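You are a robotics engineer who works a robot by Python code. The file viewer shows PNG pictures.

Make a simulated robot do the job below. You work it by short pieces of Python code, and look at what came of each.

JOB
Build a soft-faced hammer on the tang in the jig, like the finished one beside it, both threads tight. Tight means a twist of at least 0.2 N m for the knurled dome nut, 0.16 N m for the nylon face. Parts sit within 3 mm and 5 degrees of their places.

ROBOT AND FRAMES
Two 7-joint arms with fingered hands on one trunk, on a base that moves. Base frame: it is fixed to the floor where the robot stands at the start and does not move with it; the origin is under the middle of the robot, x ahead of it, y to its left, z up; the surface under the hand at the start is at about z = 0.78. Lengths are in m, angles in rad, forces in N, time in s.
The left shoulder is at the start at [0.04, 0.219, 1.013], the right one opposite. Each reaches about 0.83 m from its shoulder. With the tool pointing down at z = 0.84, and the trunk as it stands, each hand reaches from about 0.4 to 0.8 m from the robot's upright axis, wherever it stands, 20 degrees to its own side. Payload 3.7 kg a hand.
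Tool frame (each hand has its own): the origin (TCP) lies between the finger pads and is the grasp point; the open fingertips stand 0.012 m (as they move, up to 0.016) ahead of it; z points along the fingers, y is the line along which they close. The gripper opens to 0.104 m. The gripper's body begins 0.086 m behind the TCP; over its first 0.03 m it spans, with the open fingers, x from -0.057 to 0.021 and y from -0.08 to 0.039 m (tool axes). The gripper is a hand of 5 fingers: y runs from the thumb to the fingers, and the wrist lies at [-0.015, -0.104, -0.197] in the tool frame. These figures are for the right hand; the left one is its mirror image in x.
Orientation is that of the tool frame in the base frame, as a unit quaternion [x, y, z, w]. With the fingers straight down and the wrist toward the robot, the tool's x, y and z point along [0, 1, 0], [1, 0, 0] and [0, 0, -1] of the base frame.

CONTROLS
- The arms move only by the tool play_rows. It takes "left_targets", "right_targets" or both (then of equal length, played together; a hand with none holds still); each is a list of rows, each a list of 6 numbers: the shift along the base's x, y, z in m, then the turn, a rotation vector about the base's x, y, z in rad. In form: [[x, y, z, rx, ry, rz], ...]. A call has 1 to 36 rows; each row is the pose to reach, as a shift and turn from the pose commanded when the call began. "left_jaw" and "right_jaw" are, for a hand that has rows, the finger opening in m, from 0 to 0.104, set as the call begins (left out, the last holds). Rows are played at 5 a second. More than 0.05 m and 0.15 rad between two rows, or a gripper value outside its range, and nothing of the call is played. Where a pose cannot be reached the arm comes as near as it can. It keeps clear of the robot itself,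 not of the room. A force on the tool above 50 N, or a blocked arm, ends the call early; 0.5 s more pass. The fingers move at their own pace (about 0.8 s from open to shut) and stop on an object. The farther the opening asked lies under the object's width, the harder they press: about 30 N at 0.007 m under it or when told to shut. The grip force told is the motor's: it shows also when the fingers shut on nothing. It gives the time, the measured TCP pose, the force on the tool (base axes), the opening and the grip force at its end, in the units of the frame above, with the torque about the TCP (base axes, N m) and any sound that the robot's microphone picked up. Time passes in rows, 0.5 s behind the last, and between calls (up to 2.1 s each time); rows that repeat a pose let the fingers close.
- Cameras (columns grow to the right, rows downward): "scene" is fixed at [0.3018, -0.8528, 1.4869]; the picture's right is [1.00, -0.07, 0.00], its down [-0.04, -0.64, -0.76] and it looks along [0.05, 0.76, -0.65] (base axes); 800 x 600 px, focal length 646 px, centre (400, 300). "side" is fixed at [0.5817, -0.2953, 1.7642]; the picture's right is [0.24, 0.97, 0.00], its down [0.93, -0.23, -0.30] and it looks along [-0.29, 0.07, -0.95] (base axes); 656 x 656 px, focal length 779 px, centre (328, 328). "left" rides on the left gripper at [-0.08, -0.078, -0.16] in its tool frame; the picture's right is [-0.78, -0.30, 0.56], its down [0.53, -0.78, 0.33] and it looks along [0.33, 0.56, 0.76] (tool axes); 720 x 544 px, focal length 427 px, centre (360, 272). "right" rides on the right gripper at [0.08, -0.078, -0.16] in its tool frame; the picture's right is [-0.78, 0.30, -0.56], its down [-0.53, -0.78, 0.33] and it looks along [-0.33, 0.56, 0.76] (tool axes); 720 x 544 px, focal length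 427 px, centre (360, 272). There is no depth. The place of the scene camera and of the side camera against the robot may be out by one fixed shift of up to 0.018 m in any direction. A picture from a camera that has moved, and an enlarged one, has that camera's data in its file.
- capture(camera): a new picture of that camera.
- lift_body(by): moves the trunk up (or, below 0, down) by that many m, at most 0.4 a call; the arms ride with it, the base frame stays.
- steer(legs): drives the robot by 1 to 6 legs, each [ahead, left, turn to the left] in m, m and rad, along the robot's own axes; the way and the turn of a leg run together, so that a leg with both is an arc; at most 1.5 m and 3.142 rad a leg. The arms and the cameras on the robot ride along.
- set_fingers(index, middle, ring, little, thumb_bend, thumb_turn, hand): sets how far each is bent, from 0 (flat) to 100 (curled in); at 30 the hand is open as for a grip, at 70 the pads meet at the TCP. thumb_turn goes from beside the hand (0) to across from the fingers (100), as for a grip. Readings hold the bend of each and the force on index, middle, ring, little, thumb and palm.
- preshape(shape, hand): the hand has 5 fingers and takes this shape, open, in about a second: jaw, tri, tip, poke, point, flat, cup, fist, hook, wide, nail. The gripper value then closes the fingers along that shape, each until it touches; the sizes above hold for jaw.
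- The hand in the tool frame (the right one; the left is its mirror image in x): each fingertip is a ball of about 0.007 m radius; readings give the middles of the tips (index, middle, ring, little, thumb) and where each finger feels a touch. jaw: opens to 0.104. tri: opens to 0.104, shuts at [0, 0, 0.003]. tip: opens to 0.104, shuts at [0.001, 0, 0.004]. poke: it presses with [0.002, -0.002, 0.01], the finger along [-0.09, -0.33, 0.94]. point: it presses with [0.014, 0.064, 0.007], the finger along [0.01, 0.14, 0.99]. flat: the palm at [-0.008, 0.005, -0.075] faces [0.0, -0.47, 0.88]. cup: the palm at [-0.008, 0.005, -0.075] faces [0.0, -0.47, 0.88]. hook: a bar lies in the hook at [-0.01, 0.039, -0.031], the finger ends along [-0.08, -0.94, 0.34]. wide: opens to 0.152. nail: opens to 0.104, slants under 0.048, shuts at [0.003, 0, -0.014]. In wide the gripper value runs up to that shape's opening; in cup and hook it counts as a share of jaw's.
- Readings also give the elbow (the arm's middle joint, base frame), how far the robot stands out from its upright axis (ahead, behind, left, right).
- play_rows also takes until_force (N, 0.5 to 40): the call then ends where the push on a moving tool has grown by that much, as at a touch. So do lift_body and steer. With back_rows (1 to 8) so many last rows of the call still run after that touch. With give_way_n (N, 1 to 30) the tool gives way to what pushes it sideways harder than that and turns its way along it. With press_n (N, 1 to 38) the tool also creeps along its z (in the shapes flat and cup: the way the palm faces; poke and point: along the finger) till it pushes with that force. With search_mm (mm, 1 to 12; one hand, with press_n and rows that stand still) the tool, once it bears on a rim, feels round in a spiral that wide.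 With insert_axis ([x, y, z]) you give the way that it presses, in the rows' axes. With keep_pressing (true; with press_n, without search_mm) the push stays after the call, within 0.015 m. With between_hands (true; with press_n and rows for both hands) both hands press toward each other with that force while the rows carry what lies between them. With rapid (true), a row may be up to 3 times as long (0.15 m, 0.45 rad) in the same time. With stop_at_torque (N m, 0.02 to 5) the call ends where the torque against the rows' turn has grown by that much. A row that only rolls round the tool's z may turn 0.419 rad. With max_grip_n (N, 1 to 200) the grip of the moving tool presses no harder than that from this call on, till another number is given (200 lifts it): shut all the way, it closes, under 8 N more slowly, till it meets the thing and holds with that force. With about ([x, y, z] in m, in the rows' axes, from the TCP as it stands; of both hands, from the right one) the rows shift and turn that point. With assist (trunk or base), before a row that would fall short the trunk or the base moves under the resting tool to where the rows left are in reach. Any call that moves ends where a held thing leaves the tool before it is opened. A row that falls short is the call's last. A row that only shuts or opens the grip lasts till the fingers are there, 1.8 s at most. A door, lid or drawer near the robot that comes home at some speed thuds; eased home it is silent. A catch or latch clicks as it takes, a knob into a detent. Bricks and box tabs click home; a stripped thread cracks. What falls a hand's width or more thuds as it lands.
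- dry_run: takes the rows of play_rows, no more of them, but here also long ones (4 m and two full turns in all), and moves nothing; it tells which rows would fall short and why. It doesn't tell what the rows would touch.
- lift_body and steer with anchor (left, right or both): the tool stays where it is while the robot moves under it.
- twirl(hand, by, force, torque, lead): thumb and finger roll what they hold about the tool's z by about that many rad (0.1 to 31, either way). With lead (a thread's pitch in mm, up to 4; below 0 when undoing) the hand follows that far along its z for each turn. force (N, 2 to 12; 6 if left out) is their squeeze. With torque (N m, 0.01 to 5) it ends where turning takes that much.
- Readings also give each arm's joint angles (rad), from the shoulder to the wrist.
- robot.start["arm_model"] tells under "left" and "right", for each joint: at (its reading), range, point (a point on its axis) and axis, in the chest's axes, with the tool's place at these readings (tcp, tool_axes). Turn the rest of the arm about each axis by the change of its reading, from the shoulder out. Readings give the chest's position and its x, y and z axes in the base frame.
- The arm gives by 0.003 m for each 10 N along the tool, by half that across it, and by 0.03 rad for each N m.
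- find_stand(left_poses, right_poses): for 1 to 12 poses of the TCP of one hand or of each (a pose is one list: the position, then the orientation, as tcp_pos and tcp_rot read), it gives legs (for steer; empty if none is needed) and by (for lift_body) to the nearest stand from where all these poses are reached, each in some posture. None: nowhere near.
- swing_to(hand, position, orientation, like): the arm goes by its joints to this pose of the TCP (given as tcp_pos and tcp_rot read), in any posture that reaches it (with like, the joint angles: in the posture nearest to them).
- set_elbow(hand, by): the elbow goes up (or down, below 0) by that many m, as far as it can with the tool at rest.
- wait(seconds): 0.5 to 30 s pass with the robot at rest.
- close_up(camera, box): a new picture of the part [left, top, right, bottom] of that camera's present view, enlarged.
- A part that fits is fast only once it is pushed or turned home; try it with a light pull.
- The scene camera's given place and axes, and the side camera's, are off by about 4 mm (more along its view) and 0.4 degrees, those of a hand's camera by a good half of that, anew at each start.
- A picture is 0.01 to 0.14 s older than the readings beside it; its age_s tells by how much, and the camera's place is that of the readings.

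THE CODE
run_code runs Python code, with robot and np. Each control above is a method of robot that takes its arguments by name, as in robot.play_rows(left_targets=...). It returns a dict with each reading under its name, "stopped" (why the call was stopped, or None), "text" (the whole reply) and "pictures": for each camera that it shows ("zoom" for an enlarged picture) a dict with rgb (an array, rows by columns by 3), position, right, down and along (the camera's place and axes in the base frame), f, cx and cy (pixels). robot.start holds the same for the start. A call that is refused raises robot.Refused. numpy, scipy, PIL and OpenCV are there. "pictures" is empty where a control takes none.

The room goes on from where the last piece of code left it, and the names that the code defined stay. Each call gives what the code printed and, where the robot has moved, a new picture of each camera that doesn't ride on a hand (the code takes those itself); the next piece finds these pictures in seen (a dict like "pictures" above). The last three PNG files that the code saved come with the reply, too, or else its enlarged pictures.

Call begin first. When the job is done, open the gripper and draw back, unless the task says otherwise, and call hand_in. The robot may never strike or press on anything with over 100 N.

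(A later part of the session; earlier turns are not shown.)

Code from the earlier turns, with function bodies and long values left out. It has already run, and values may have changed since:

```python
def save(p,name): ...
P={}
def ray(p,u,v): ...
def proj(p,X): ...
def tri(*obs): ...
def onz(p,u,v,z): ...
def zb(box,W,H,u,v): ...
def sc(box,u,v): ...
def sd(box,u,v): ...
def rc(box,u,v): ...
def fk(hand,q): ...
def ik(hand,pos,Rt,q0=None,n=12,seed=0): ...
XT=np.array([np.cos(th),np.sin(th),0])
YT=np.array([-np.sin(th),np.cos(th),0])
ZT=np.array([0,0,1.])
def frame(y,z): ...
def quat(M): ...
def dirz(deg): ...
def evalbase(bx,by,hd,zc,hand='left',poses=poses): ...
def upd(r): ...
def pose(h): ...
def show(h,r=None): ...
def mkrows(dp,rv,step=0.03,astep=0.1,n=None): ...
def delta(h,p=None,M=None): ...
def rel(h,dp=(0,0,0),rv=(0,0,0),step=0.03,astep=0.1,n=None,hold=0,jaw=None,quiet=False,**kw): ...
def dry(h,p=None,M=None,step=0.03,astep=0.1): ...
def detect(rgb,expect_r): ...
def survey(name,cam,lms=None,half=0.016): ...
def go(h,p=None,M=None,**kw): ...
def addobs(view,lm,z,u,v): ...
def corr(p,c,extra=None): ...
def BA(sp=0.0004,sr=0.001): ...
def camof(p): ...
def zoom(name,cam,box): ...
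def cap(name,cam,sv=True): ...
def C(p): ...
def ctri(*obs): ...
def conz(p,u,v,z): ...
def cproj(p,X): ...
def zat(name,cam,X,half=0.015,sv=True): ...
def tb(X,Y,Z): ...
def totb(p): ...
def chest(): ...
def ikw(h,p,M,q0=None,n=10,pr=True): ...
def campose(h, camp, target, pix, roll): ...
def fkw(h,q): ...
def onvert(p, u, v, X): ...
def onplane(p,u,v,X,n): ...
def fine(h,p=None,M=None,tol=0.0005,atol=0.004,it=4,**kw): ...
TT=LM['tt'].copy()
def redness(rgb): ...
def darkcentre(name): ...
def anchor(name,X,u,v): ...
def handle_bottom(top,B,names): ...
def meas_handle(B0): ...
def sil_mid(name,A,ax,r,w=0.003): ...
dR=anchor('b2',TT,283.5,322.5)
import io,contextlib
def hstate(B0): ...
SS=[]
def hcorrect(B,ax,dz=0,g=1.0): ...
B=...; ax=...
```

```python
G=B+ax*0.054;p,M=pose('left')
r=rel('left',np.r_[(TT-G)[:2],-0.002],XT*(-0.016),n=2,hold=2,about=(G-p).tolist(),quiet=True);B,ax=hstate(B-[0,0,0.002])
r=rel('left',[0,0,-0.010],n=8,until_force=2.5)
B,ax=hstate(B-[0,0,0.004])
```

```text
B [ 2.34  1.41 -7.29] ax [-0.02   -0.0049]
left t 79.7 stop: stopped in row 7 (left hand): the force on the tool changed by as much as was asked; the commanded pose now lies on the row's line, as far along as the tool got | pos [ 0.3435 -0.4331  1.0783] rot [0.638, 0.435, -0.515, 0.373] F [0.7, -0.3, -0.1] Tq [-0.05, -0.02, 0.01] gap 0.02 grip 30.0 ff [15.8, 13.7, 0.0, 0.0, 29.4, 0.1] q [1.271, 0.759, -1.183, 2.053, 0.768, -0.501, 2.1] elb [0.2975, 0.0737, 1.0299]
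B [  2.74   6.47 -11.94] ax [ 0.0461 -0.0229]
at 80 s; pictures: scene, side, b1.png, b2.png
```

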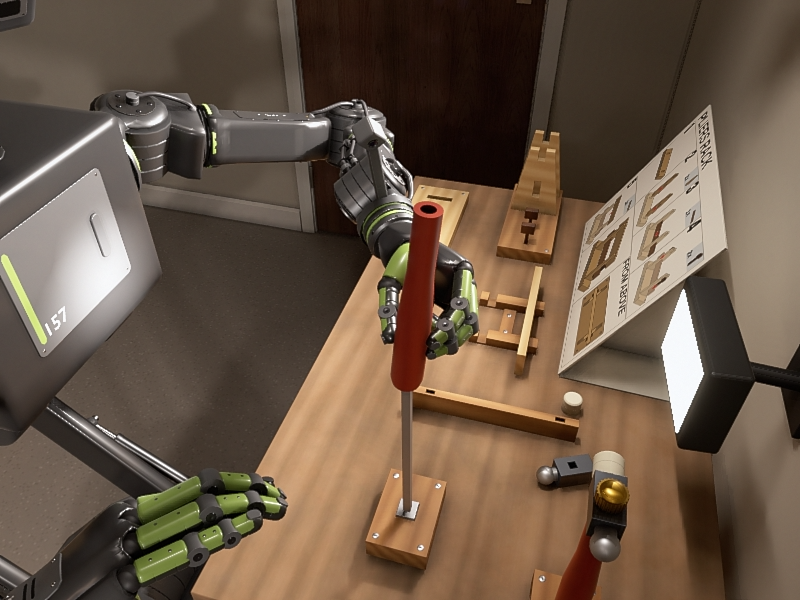

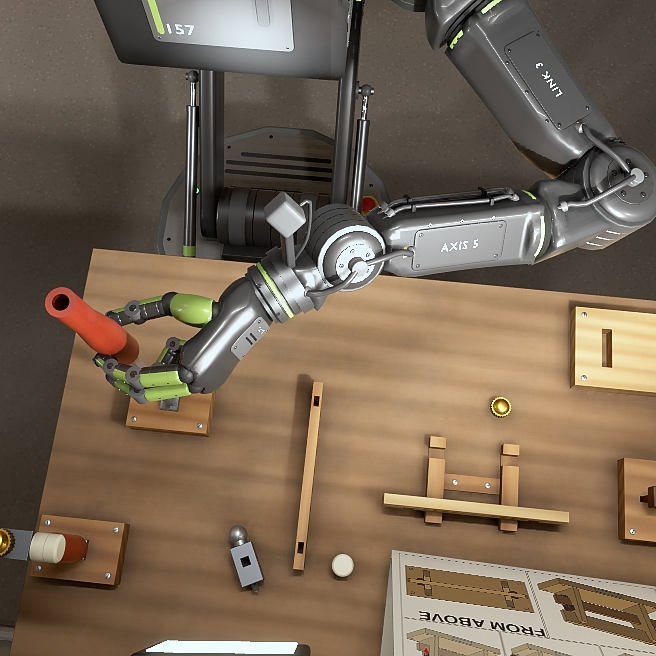

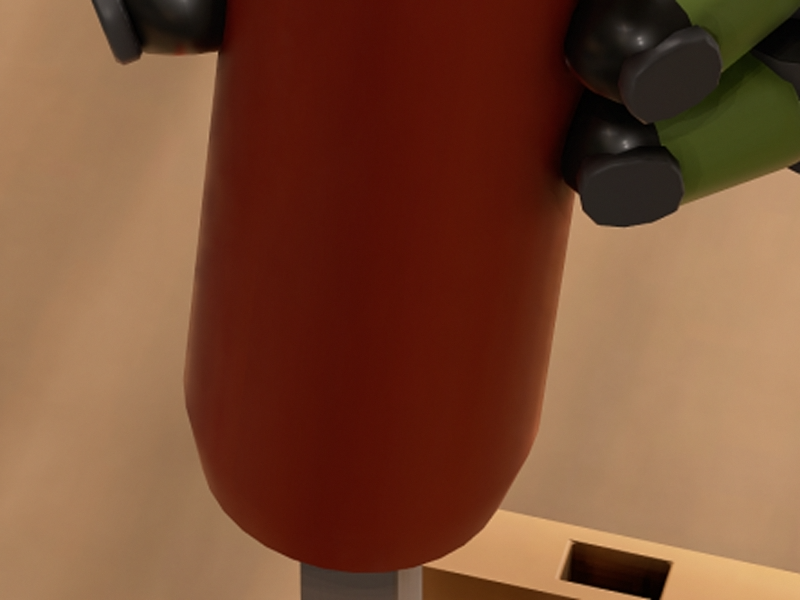

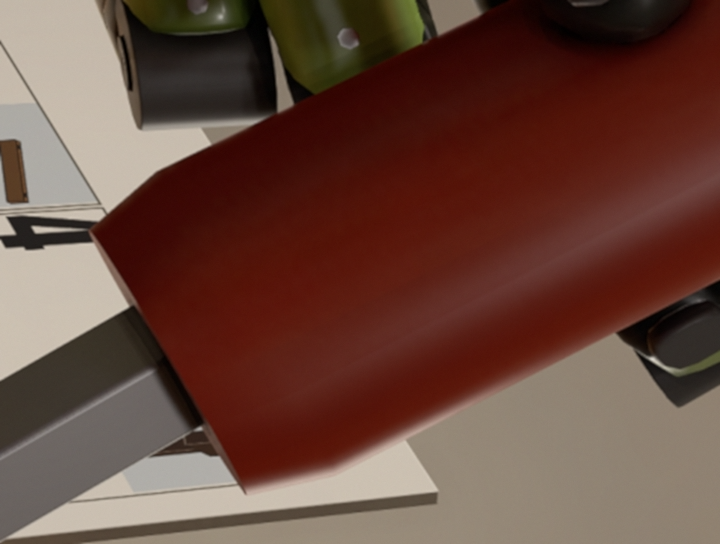

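```python
B,ax=hstate(TT+tb(-0.003,0,-0.012))
zat('base','scene',[TT[0],TT[1],0.815],0.03)
```

```text
Traceback (most recent call last):
  File "code47", line 2, in <module>
    B,ax=hstate(TT+tb(-0.003,0,-0.012))
         ~~~~~~^^^^^^^^^^^^^^^^^^^^^^^^
  File "code43", line 5, in hstate
    top=meas_handle(B0)
  File "code39", line 22, in meas_handle
    top,e=ctri(('t1',*darkcentre('t1')[:2]),('t2',*darkcentre('t2')[:2]));print('top',np.round(totb(top-TT)*1000,2),e)
                                                   ~~~~~~~~~~^^^^^^
  File "code38", line 23, in darkcentre
    return best[1][0][0]+.5,best[1][0][1]+.5,best[1][1]
           ~~~~^^^
TypeError: 'NoneType' object is not subscriptable
at 80 s; pictures: 372_zoom.png, 374_zoom.png
```

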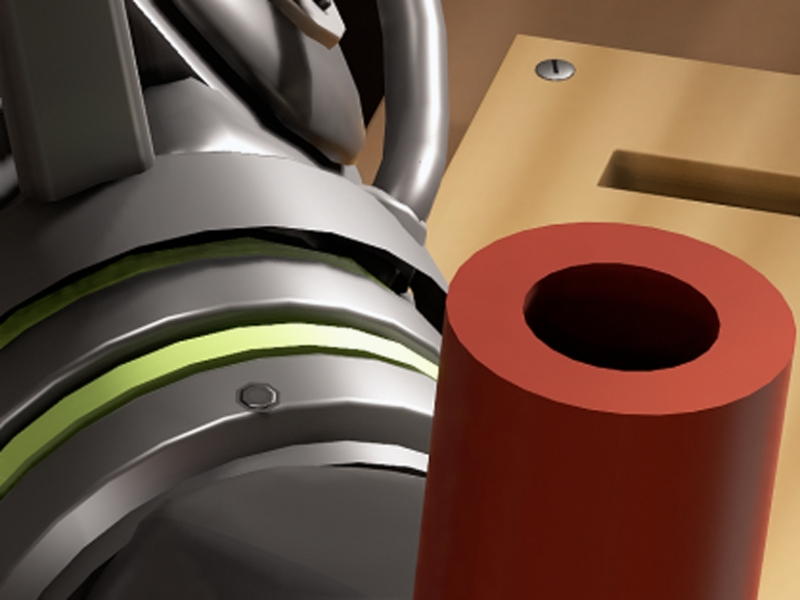

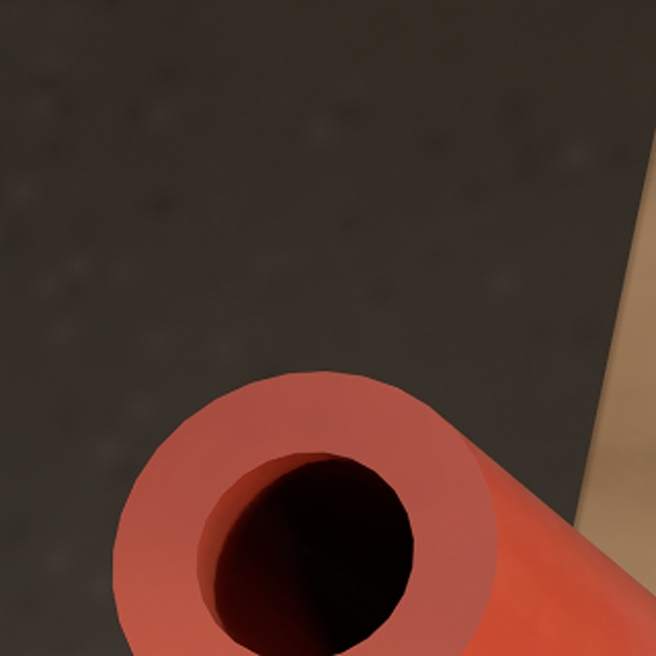

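```python
def htop(zb_):
    t0=np.r_[TT[:2],zb_+0.1903]
    zat('t1','scene',t0,0.032,sv=False);zat('t2','side',t0,0.032,sv=False)
    top,e=ctri(('t1',*darkcentre('t1')[:2]),('t2',*darkcentre('t2')[:2]));print('top',np.round(totb(top-TT)*1000,2),e);return top
top=htop(TT[2]-0.012)
p,M=pose('left');G=TT+[0,0,0.042]
r=rel('left',tb(-0.001,0,0),-0.06*YT+0.01*XT,n=4,hold=2,about=(G-p).tolist(),until_force=5)
top=htop(TT[2]-0.012)
zat('b1','scene',TT+[0,0,0.0],0.03);zat('b2','right',TT+[0,0,0.0],0.03);zat('base','scene',[TT[0],TT[1],0.815],0.03);print(cproj('b1',TT),cproj('b2',TT))
```

```text
top [ 11.51   2.11 178.11] [0.0001 0.0001]
left t 81.1 stop: None | pos [ 0.3431 -0.4309  1.0784] rot [0.651, 0.42, -0.497, 0.39] F [-0.4, 0.4, -0.3] Tq [-0.01, -0.02, -0.01] gap 0.0203 grip 29.7 ff [15.7, 14.8, 0.0, 0.0, 30.5, 0.1] q [1.241, 0.757, -1.166, 2.063, 0.7, -0.489, 2.089] elb [0.2946, 0.0768, 1.0239]
top [ -1.63   1.76 177.24] [0.0001 0.0001]
[400.3675 300.0181] [360.1291 272.0098]
at 81 s; pictures: scene, side, b1.png, b2.png, base.png
```

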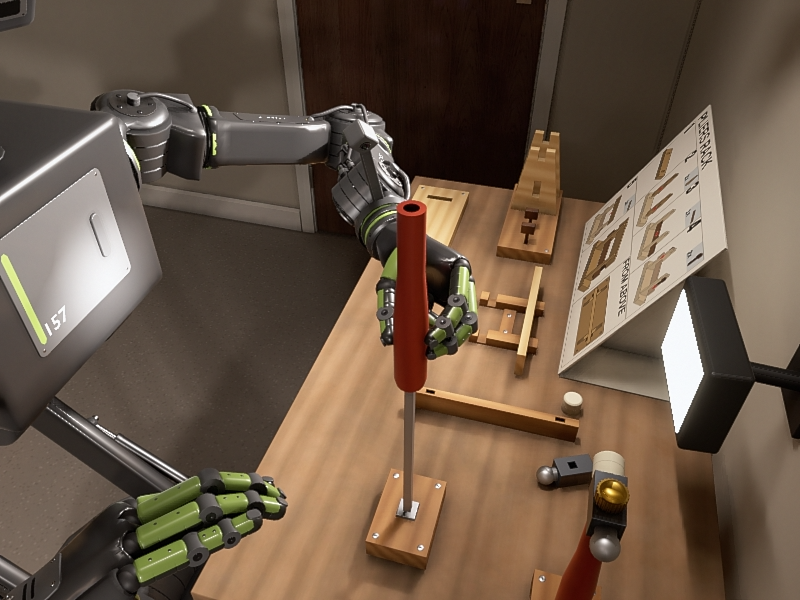

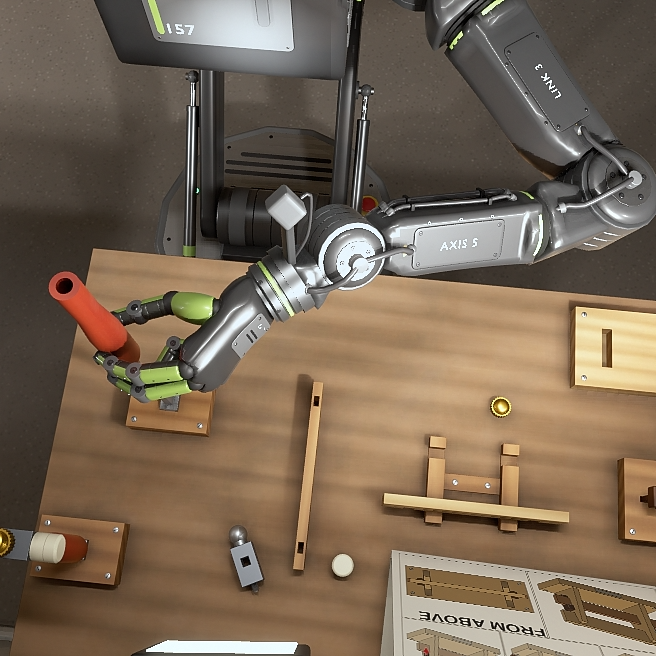

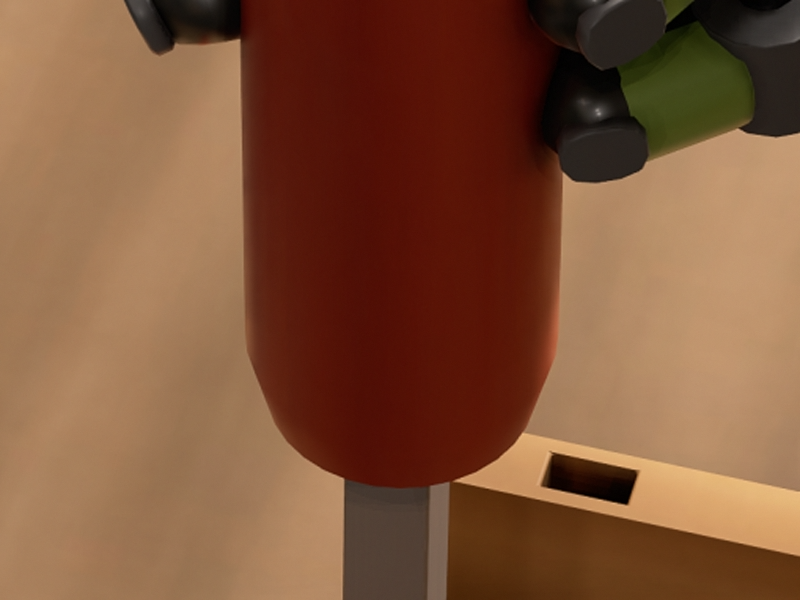

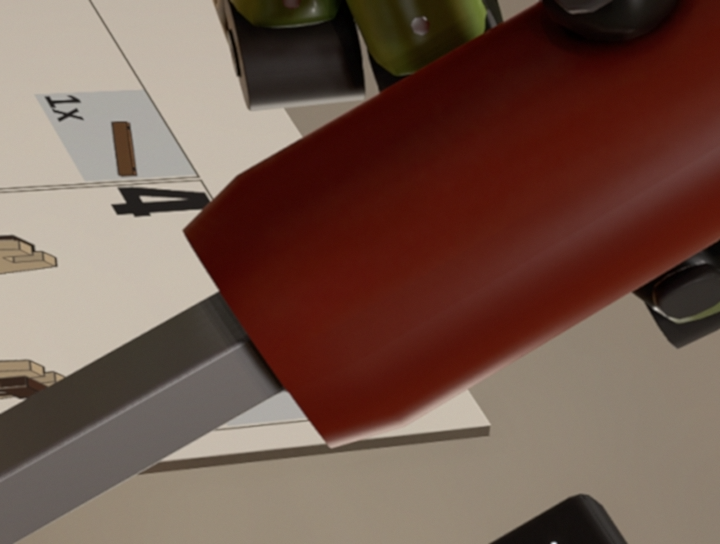

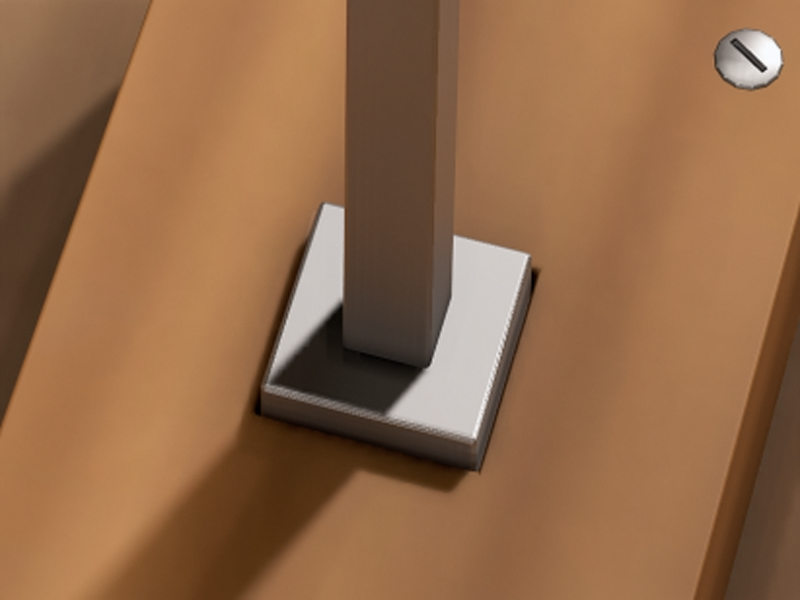

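```python
r=rel('left',tb(0,-0.0005,-0.02),n=10,until_force=4)
top=htop(TT[2]-0.013-(1.0784-pose('left')[0][2]))
```

```text
left t 83.6 stop: None | pos [ 0.3429 -0.4316  1.0587] rot [0.651, 0.421, -0.498, 0.389] F [-0.7, 0.2, 0.1] Tq [0.02, 0.01, -0.01] gap 0.0204 grip 30.3 ff [15.4, 15.0, 0.0, 0.0, 30.5, 0.0] q [1.176, 0.752, -1.157, 2.061, 0.646, -0.471, 2.087] elb [0.2902, 0.0725, 1.0101]
top [ -8.54  -0.08 155.79] [0.0001 0.0001]
at 84 s; pictures: scene, side, 393_zoom.png, 395_zoom.png
```

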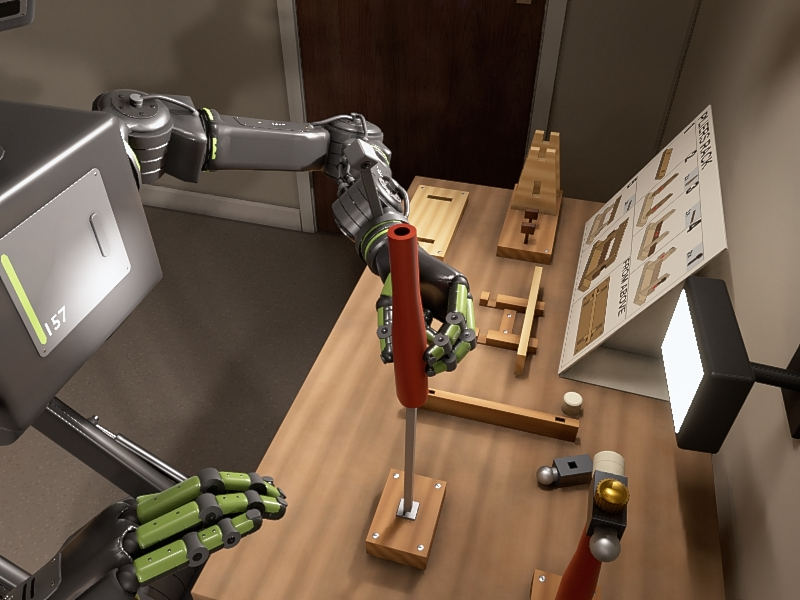

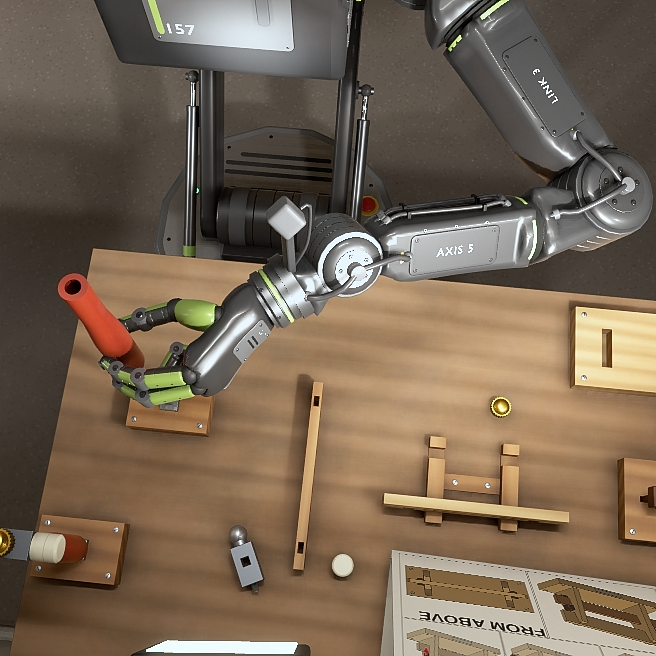

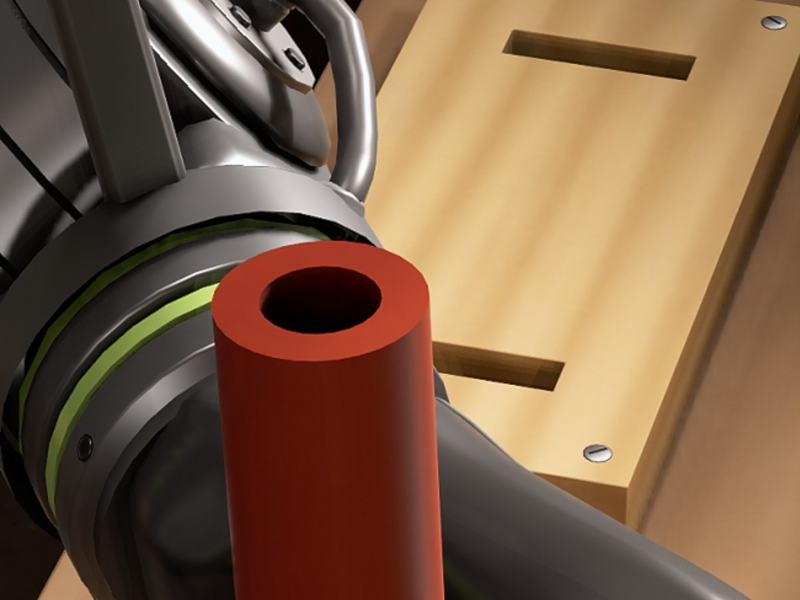

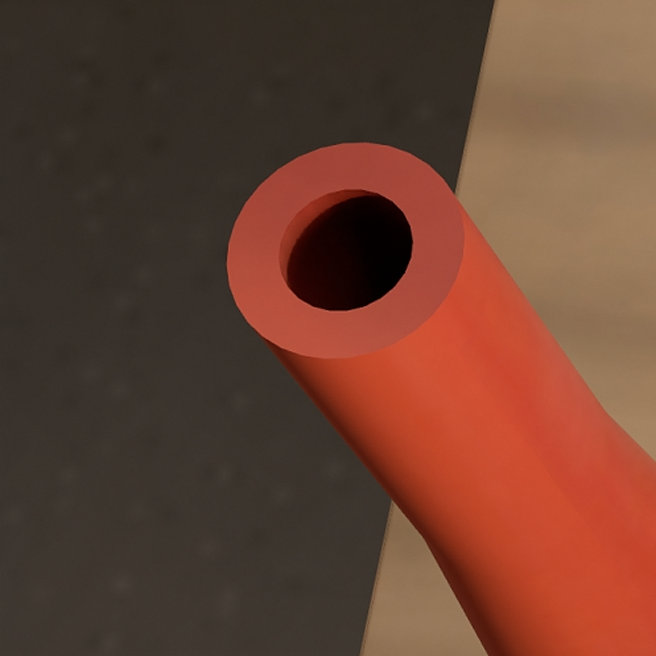

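```python
p,M=pose('left');G=np.r_[TT[:2],p[2]]
r=rel('left',[0,0,-0.01],0.035*YT,n=4,about=(G-p).tolist(),until_force=5)
if not r['stopped']: r=rel('left',[0,0,-0.08],n=20,until_force=5)
top=htop(TT[2]-0.013-(1.0784-pose('left')[0][2]))
cap('r','right')
```

```text
left t 84.7 stop: None | pos [ 0.344  -0.433   1.0485] rot [0.643, 0.429, -0.507, 0.381] F [0.1, 0.1, -0.6] Tq [-0.03, 0.01, -0.02] gap 0.0204 grip 30.1 ff [15.1, 15.2, 0.0, 0.1, 30.5, 0.0] q [1.159, 0.754, -1.162, 2.056, 0.656, -0.468, 2.091] elb [0.2871, 0.0761, 1.0043]
left t 89.1 stop: None | pos [ 0.3433 -0.4326  0.9692] rot [0.643, 0.43, -0.507, 0.38] F [-0.1, -0.7, -0.3] Tq [-0.01, 0.0, 0.04] gap 0.0203 grip 30.3 ff [15.2, 15.1, 0.0, 0.0, 30.2, 0.0] q [0.937, 0.733, -1.155, 2.002, 0.457, -0.353, 2.086] elb [0.2645, 0.0758, 0.9525]
top [-4.18  0.25 66.12] [0.0001 0.0001]
at 89 s; pictures: scene, side, r.png
```

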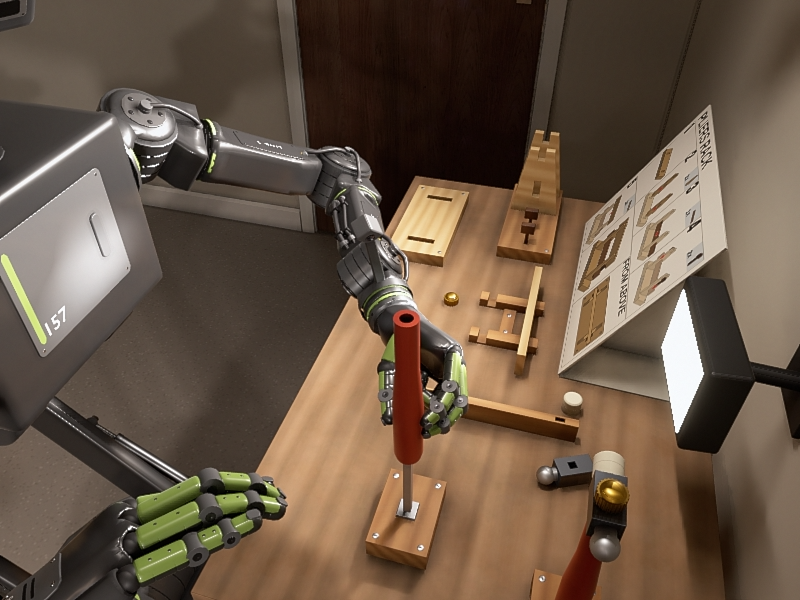

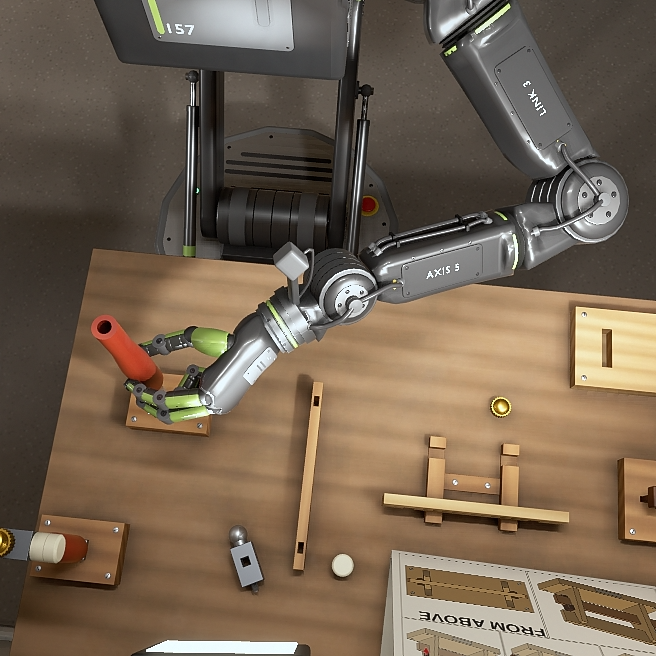

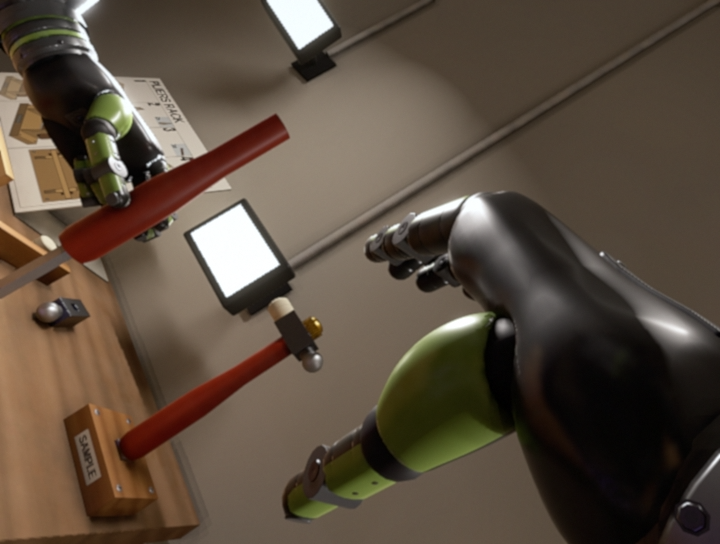

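```python
r=rel('left',tb(0.001,0,-0.09),n=22,until_force=5)
zat('b1','scene',[TT[0],TT[1],0.86],0.07);zat('b2','side',[TT[0]+0.03,TT[1]+0.08,0.86],0.15)
```

```text
left t 94.0 stop: None | pos [ 0.3441 -0.4328  0.8782] rot [0.644, 0.428, -0.507, 0.38] F [-0.2, 0.2, -1.0] Tq [0.0, 0.03, -0.03] gap 0.0207 grip 29.9 ff [14.8, 15.6, 0.0, 0.0, 30.4, 0.0] q [0.716, 0.67, -1.127, 1.848, 0.332, -0.178, 1.998] elb [0.2353, 0.0731, 0.9002]
at 94 s; pictures: scene, side, b1.png, b2.png
```

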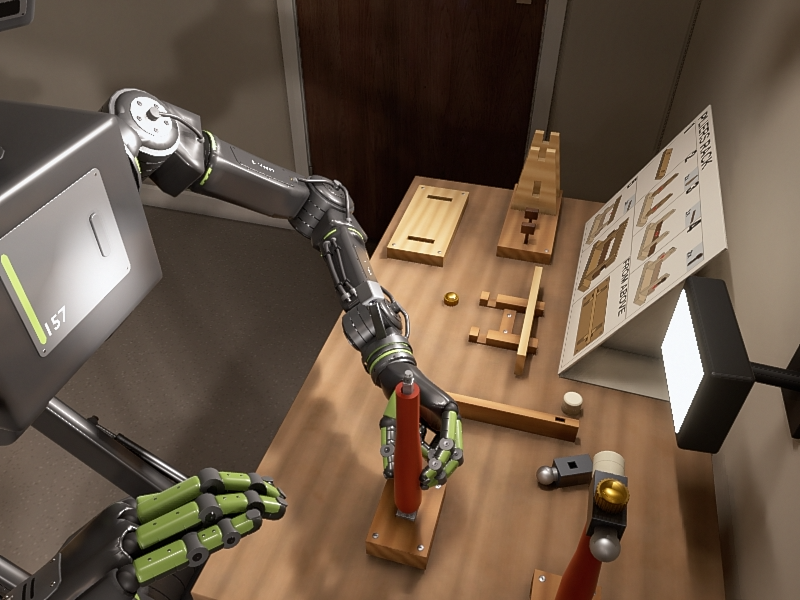

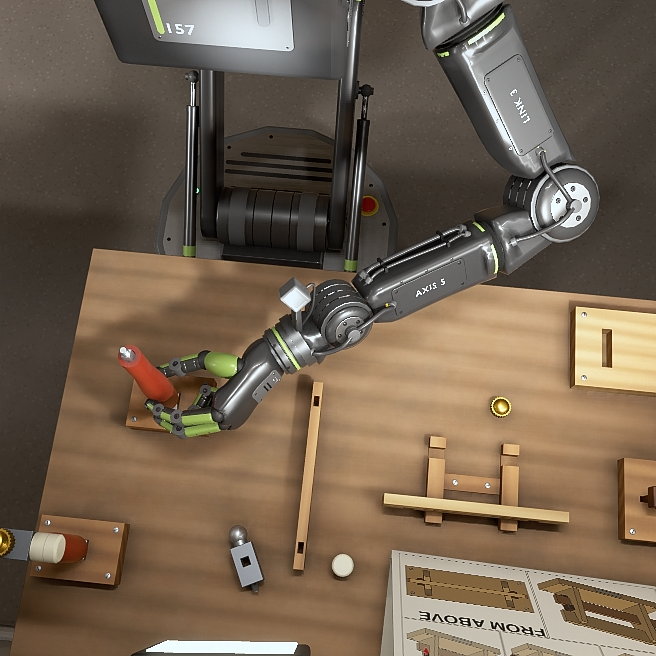

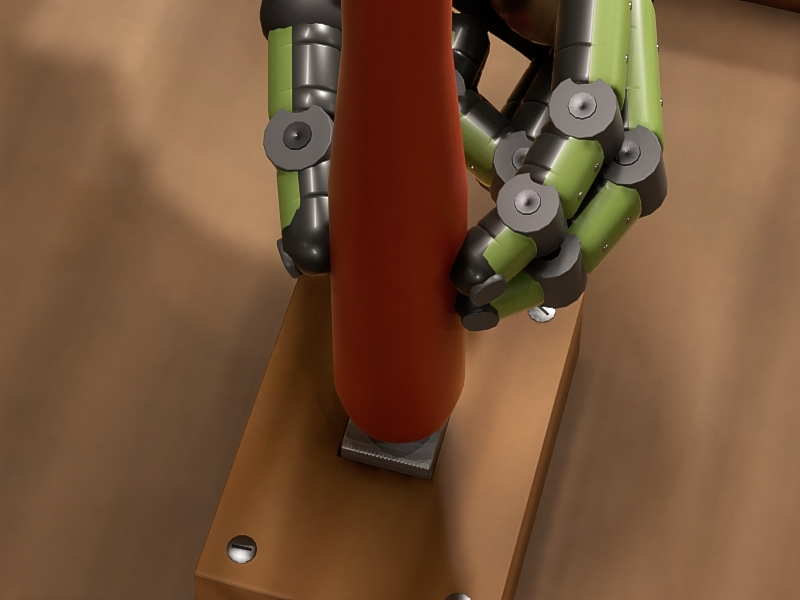

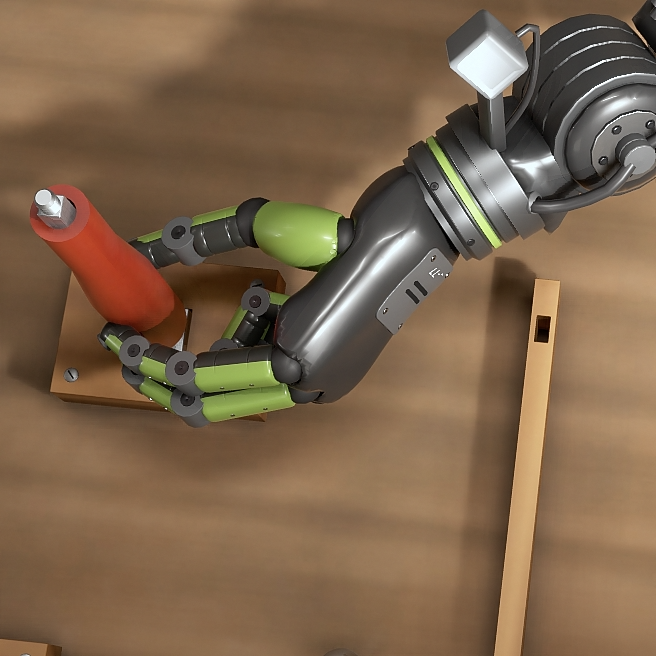

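```python
r=rel('left',tb(0,0,-0.015),n=10,until_force=3)
print(r['left_finger forces'])
zat('b1','scene',[TT[0],TT[1],0.83],0.04);zat('b2','right',TT-[0,0,0.02],0.04)
```

```text
left t 96.2 stop: None | pos [ 0.3454 -0.433   0.8655] rot [0.643, 0.429, -0.507, 0.38] F [0.4, 0.3, 2.5] Tq [0.01, 0.04, -0.04] gap 0.0199 grip 30.6 ff [15.4, 15.1, 0.0, 0.0, 30.3, 0.0] q [0.693, 0.66, -1.127, 1.815, 0.321, -0.145, 1.984] elb [0.2314, 0.0707, 0.8987]
[15.4, 15.1, 0.0, 0.0, 30.3, 0.0]
at 96 s; pictures: scene, side, b1.png, b2.png
```

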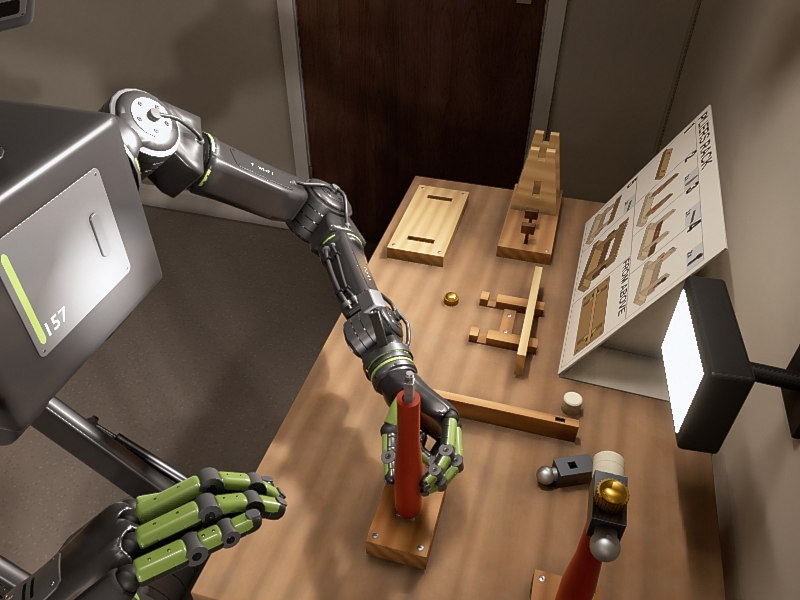

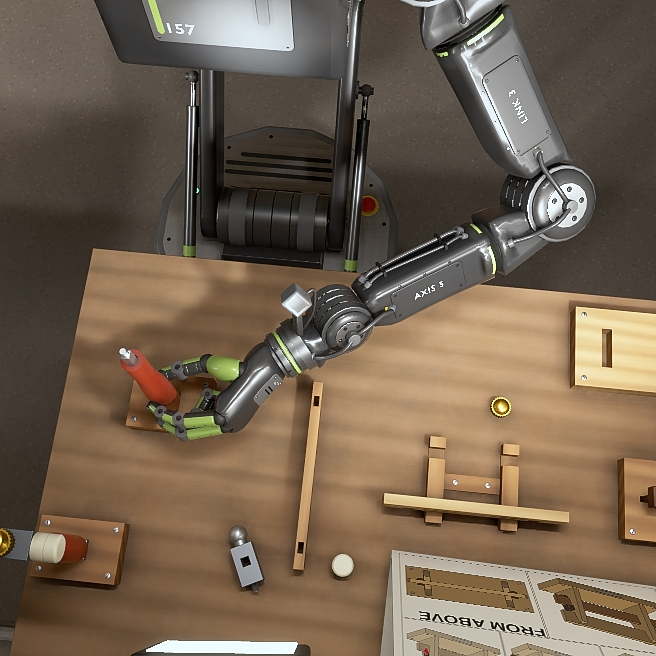

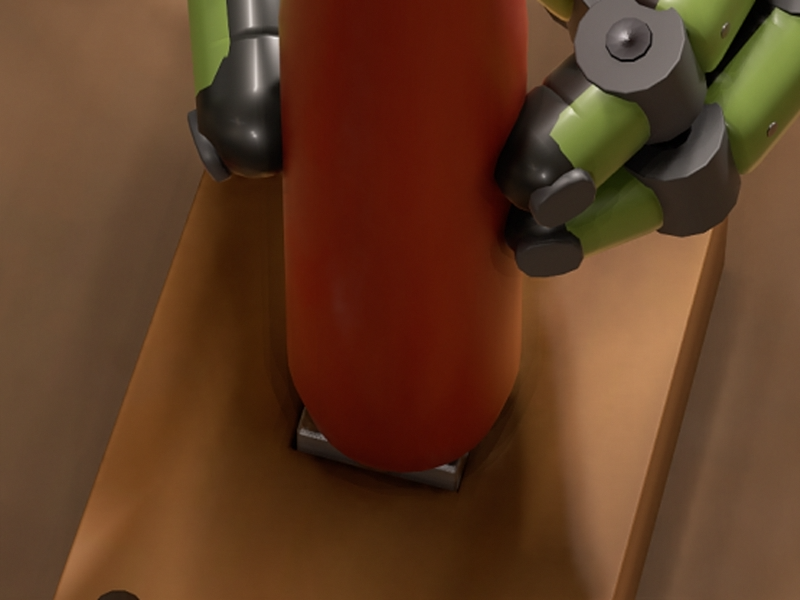

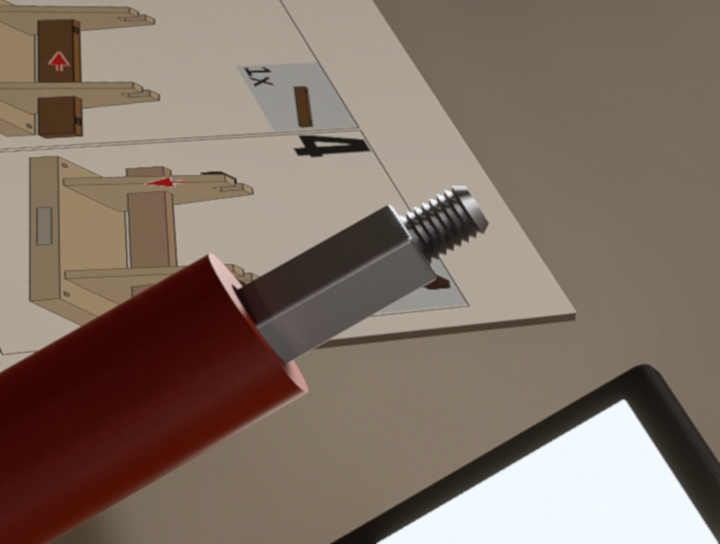

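```python
r=rel('left',jaw=0.065,hold=4)
r=rel('left',tb(0,0.06,0.025),n=6,until_force=4)
r=rel('left',tb(0,0.02,0.12),n=6)
zat('tt1','scene',TT-[0,0,0.015],0.03);zat('tt2','side',TT-[0,0,0.015],0.03);print(cproj('tt1',TT),cproj('tt2',TT))
```

```text
left t 98.2 stop: None | pos [ 0.3456 -0.4333  0.8638] rot [0.644, 0.43, -0.507, 0.38] F [0.5, 0.4, 0.0] Tq [0.01, -0.04, -0.01] gap 0.0638 grip 0.1 ff [0.0, 0.1, 0.1, 0.0, 0.0, 0.0] q [0.689, 0.658, -1.127, 1.812, 0.319, -0.145, 1.984] elb [0.2314, 0.0707, 0.8987]
left t 101.3 stop: None | pos [ 0.3641 -0.3756  0.8892] rot [0.644, 0.429, -0.507, 0.38] F [0.6, 0.0, -0.6] Tq [0.01, 0.01, 0.05] gap 0.0638 grip 0.0 ff [0.0, 0.0, 0.0, 0.0, 0.1, 0.0] q [0.785, 0.864, -1.19, 1.885, 0.428, -0.049, 2.016] elb [0.2327, 0.1206, 0.9431]
left t 103.6 stop: None | pos [ 0.3727 -0.3572  1.0093] rot [0.644, 0.429, -0.507, 0.38] F [0.7, 0.3, 0.0] Tq [-0.03, 0.01, -0.02] gap 0.0638 grip 0.0 ff [0.0, 0.0, 0.1, 0.0, 0.1, 0.1] q [1.267, 1.023, -1.422, 2.042, 0.62, -0.133, 2.175] elb [0.2571, 0.1459, 1.0413]
[401.8177 194.5709] [286.0224 283.7506]
at 104 s; pictures: scene, side, tt1.png, tt2.png
```

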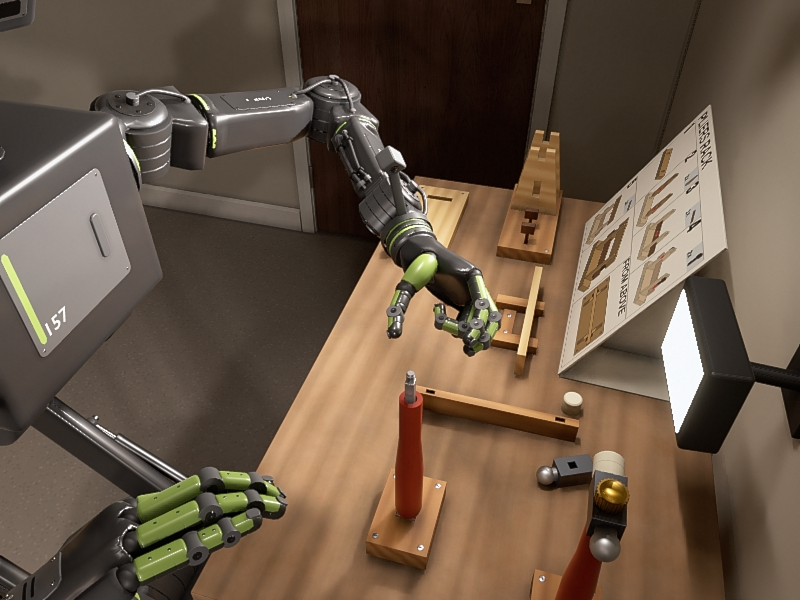

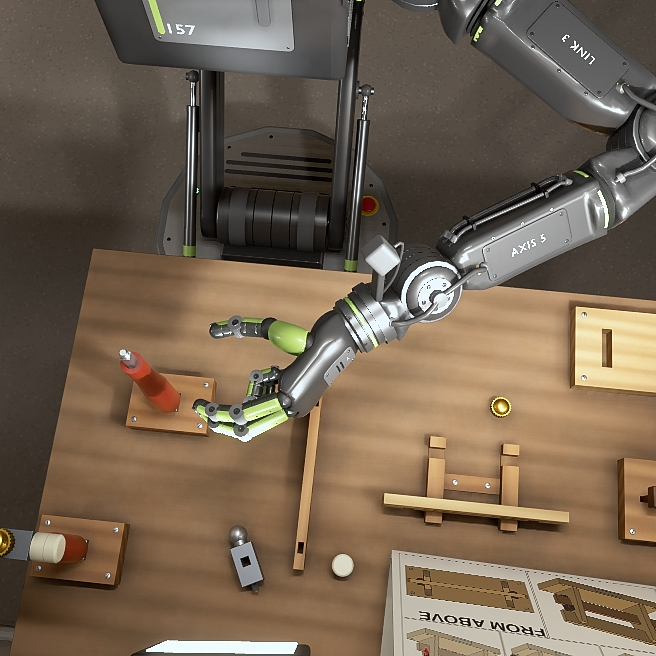

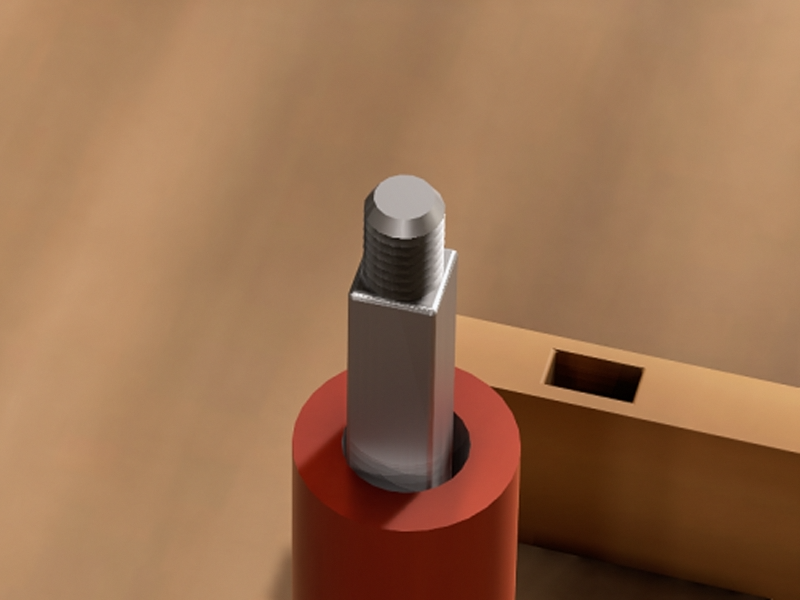

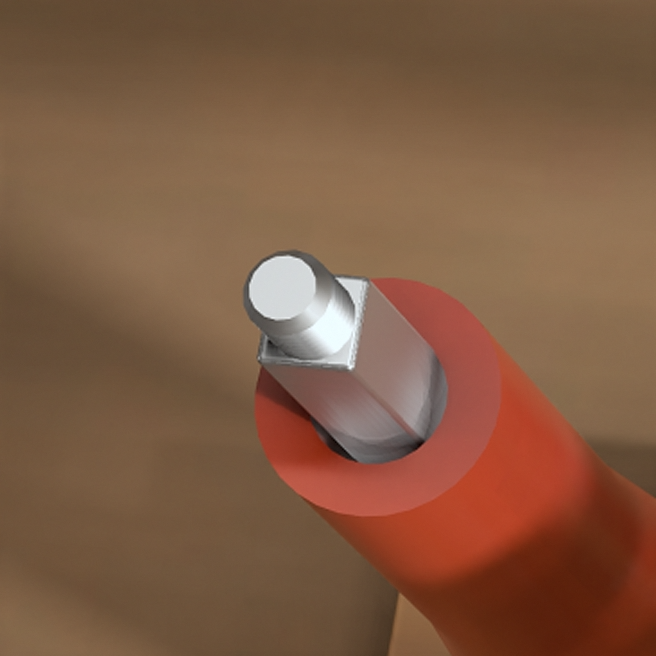

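```python
TT2=ctri(('tt1',403,197),('tt2',282,287));print(totb(TT2[0]-TT)*1000,TT2[1])
HT=ctri(('tt1',406,443),('tt2',377,397));print('handle top',totb(HT[0]-TT)*1000,HT[1])
H0=np.array([0.549,-0.386,0.80])
zat('h1','scene',H0,0.05);zat('h2','side',H0,0.055);zat('h3','right',H0,0.05)
```

```text
[ 0.2678 -0.3035  0.0106] [0.0001 0.0001]
handle top [  1.0472  -0.3554 -35.4507] [0.0001 0.0001]
at 104 s; pictures: h1.png, h2.png, h3.png
```

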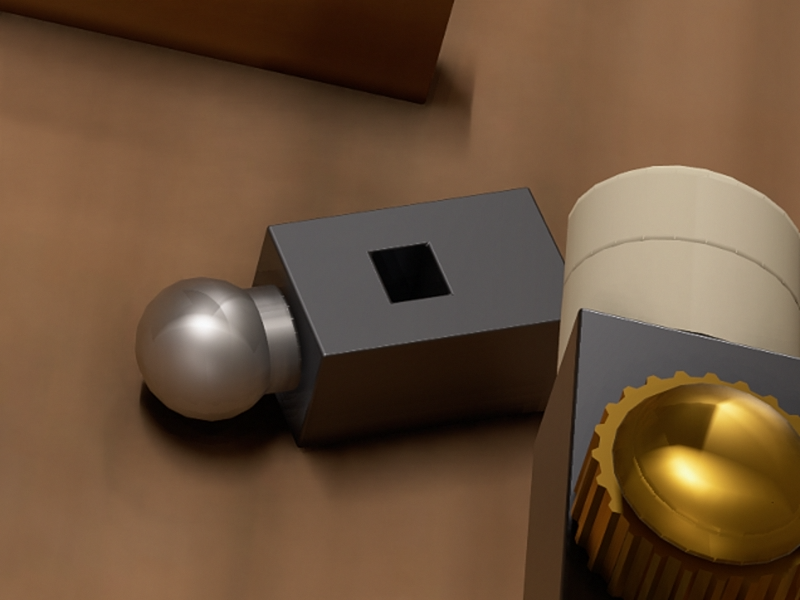

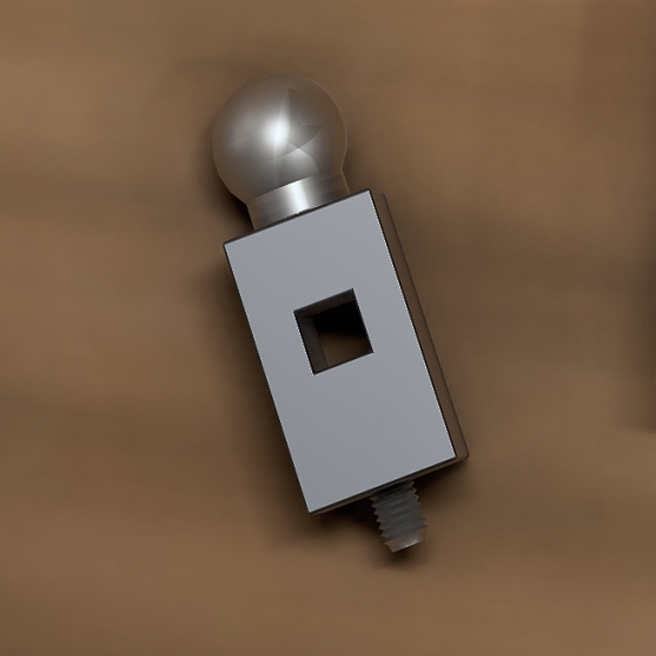

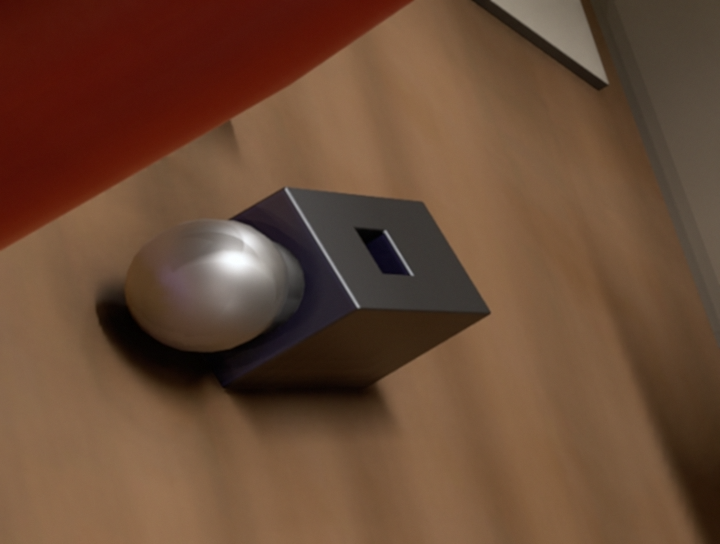

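```python
cA=ctri(('h1',269,226),('h2',370,189));cB=ctri(('h1',324,355),('h2',223,243));cC=ctri(('h1',528,187),('h2',456,458))
for c in(cA,cB,cC):print(c)
zt=np.mean([c[0][2] for c in(cA,cB,cC)]);cD=conz('h2',309,513,zt)
print('W',np.linalg.norm(cA[0]-cB[0]),'L',np.linalg.norm(cA[0]-cC[0]))
hc=[conz('h2',*a,zt) for a in[(354,288),(293,311),(313,375),(374,352)]];Hh=np.mean(hc,0)
print('hole',Hh,totb(Hh),[np.linalg.norm(hc[i]-hc[i-1]) for i in range(4)])
ua=(cC[0]-cA[0]+cD-cB[0]);ua[2]=0;ua/=np.linalg.norm(ua);va=np.cross(ZT,ua);print('yaw',np.degrees(np.arctan2(ua[1],ua[0])))
loc=lambda X:np.round(np.array([(X-Hh)@ua,(X-Hh)@va,X[2]-Hh[2]])*1000,2)
for X in(cA[0],cB[0],cC[0],cD):print(loc(X))
ball=ctri(('h1',205,349),('h2',280,141));print('ball',loc(ball[0]),ball[1])
print('bottom',loc(onvert('h1',300,447,cB[0])))
print('stud tip',loc(conz('h2',406,549,ball[0][2])),loc(conz('h2',383,540,ball[0][2])),loc(conz('h2',427,527,ball[0][2])))
zat('h4','side',Hh+ua*0.03-[0,0,0.013],0.012)
```

```text
(array([ 0.5292, -0.374 ,  0.8055]), array([0.0001, 0.0001]))
(array([ 0.5318, -0.3996,  0.8058]), array([0.0001, 0.0001]))
(array([ 0.5743, -0.3693,  0.8056]), array([0., 0.]))
W 0.02569413436561901 L 0.04535827596736568
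hole [ 0.55   -0.3847  0.8056] [ 0.6484 -0.1734  0.8056] [np.float64(0.01080328251962793), np.float64(0.010666989791406355), np.float64(0.010790583114215227), np.float64(0.010631387387618924)]
yaw 6.131801919051054
[-19.49  12.82  -0.19]
[-19.67 -12.87   0.2 ]
[25.87 12.71 -0.01]
[ 25.75 -12.75   0.  ]
ball [-33.13  -0.05 -13.06] [0. 0.]
bottom [-19.46 -13.01 -25.39]
stud tip [ 36.43  -0.8  -13.06] [ 33.78  -3.94 -13.06] [ 34.35   3.59 -13.06]
at 104 s; pictures: h4.png
```

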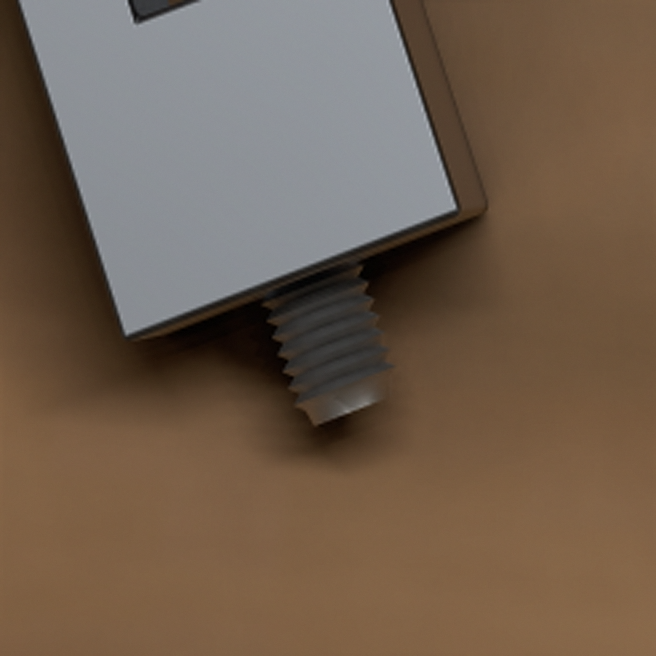

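```python
Mk=frame(-va,-ZT);pk=np.r_[Hh[:2]+ua[:2]*0.0,0.798]
go('left',tb(0.50,-0.12,1.02),frame(XT,-ZT),jaw=0.046)
go('left',tb(0.56,-0.17,0.90),Mk)
dry('left',pk+[0,0,0.04],Mk)
cap('l','left')
```

```text
left t 106.9 stop: None | pos [ 0.4276 -0.2843  1.0201] rot [0.819, 0.574, 0.001, -0.001] F [0.2, 0.3, -1.0] Tq [0.02, -0.02, -0.01] gap 0.0451 grip 0.1 ff [0.0, 0.0, 0.1, 0.0, 0.1, 0.1] q [2.358, 0.576, -2.182, 1.847, 1.546, -1.025, 1.232] elb [0.2545, 0.0402, 1.2796]
left t 110.3 stop: None | pos [ 0.468  -0.3526  0.8996] rot [0.998, 0.055, -0.001, 0.002] F [0.0, 0.0, -0.5] Tq [0.0, -0.02, 0.01] gap 0.0451 grip 0.0 ff [0.1, 0.0, 0.0, 0.1, 0.0, 0.0] q [1.724, 0.543, -1.817, 1.318, 2.042, -0.85, -0.503] elb [0.3182, 0.0027, 1.133]
every row is in reach
left fingertips at the last pose, as now bent (base frame): [[0.545, -0.413, 0.834], [0.562, -0.413, 0.834], [0.574, -0.374, 0.894], [0.585, -0.372, 0.9], [0.547, -0.353, 0.835]]
at 110 s; pictures: scene, side, l.png
```

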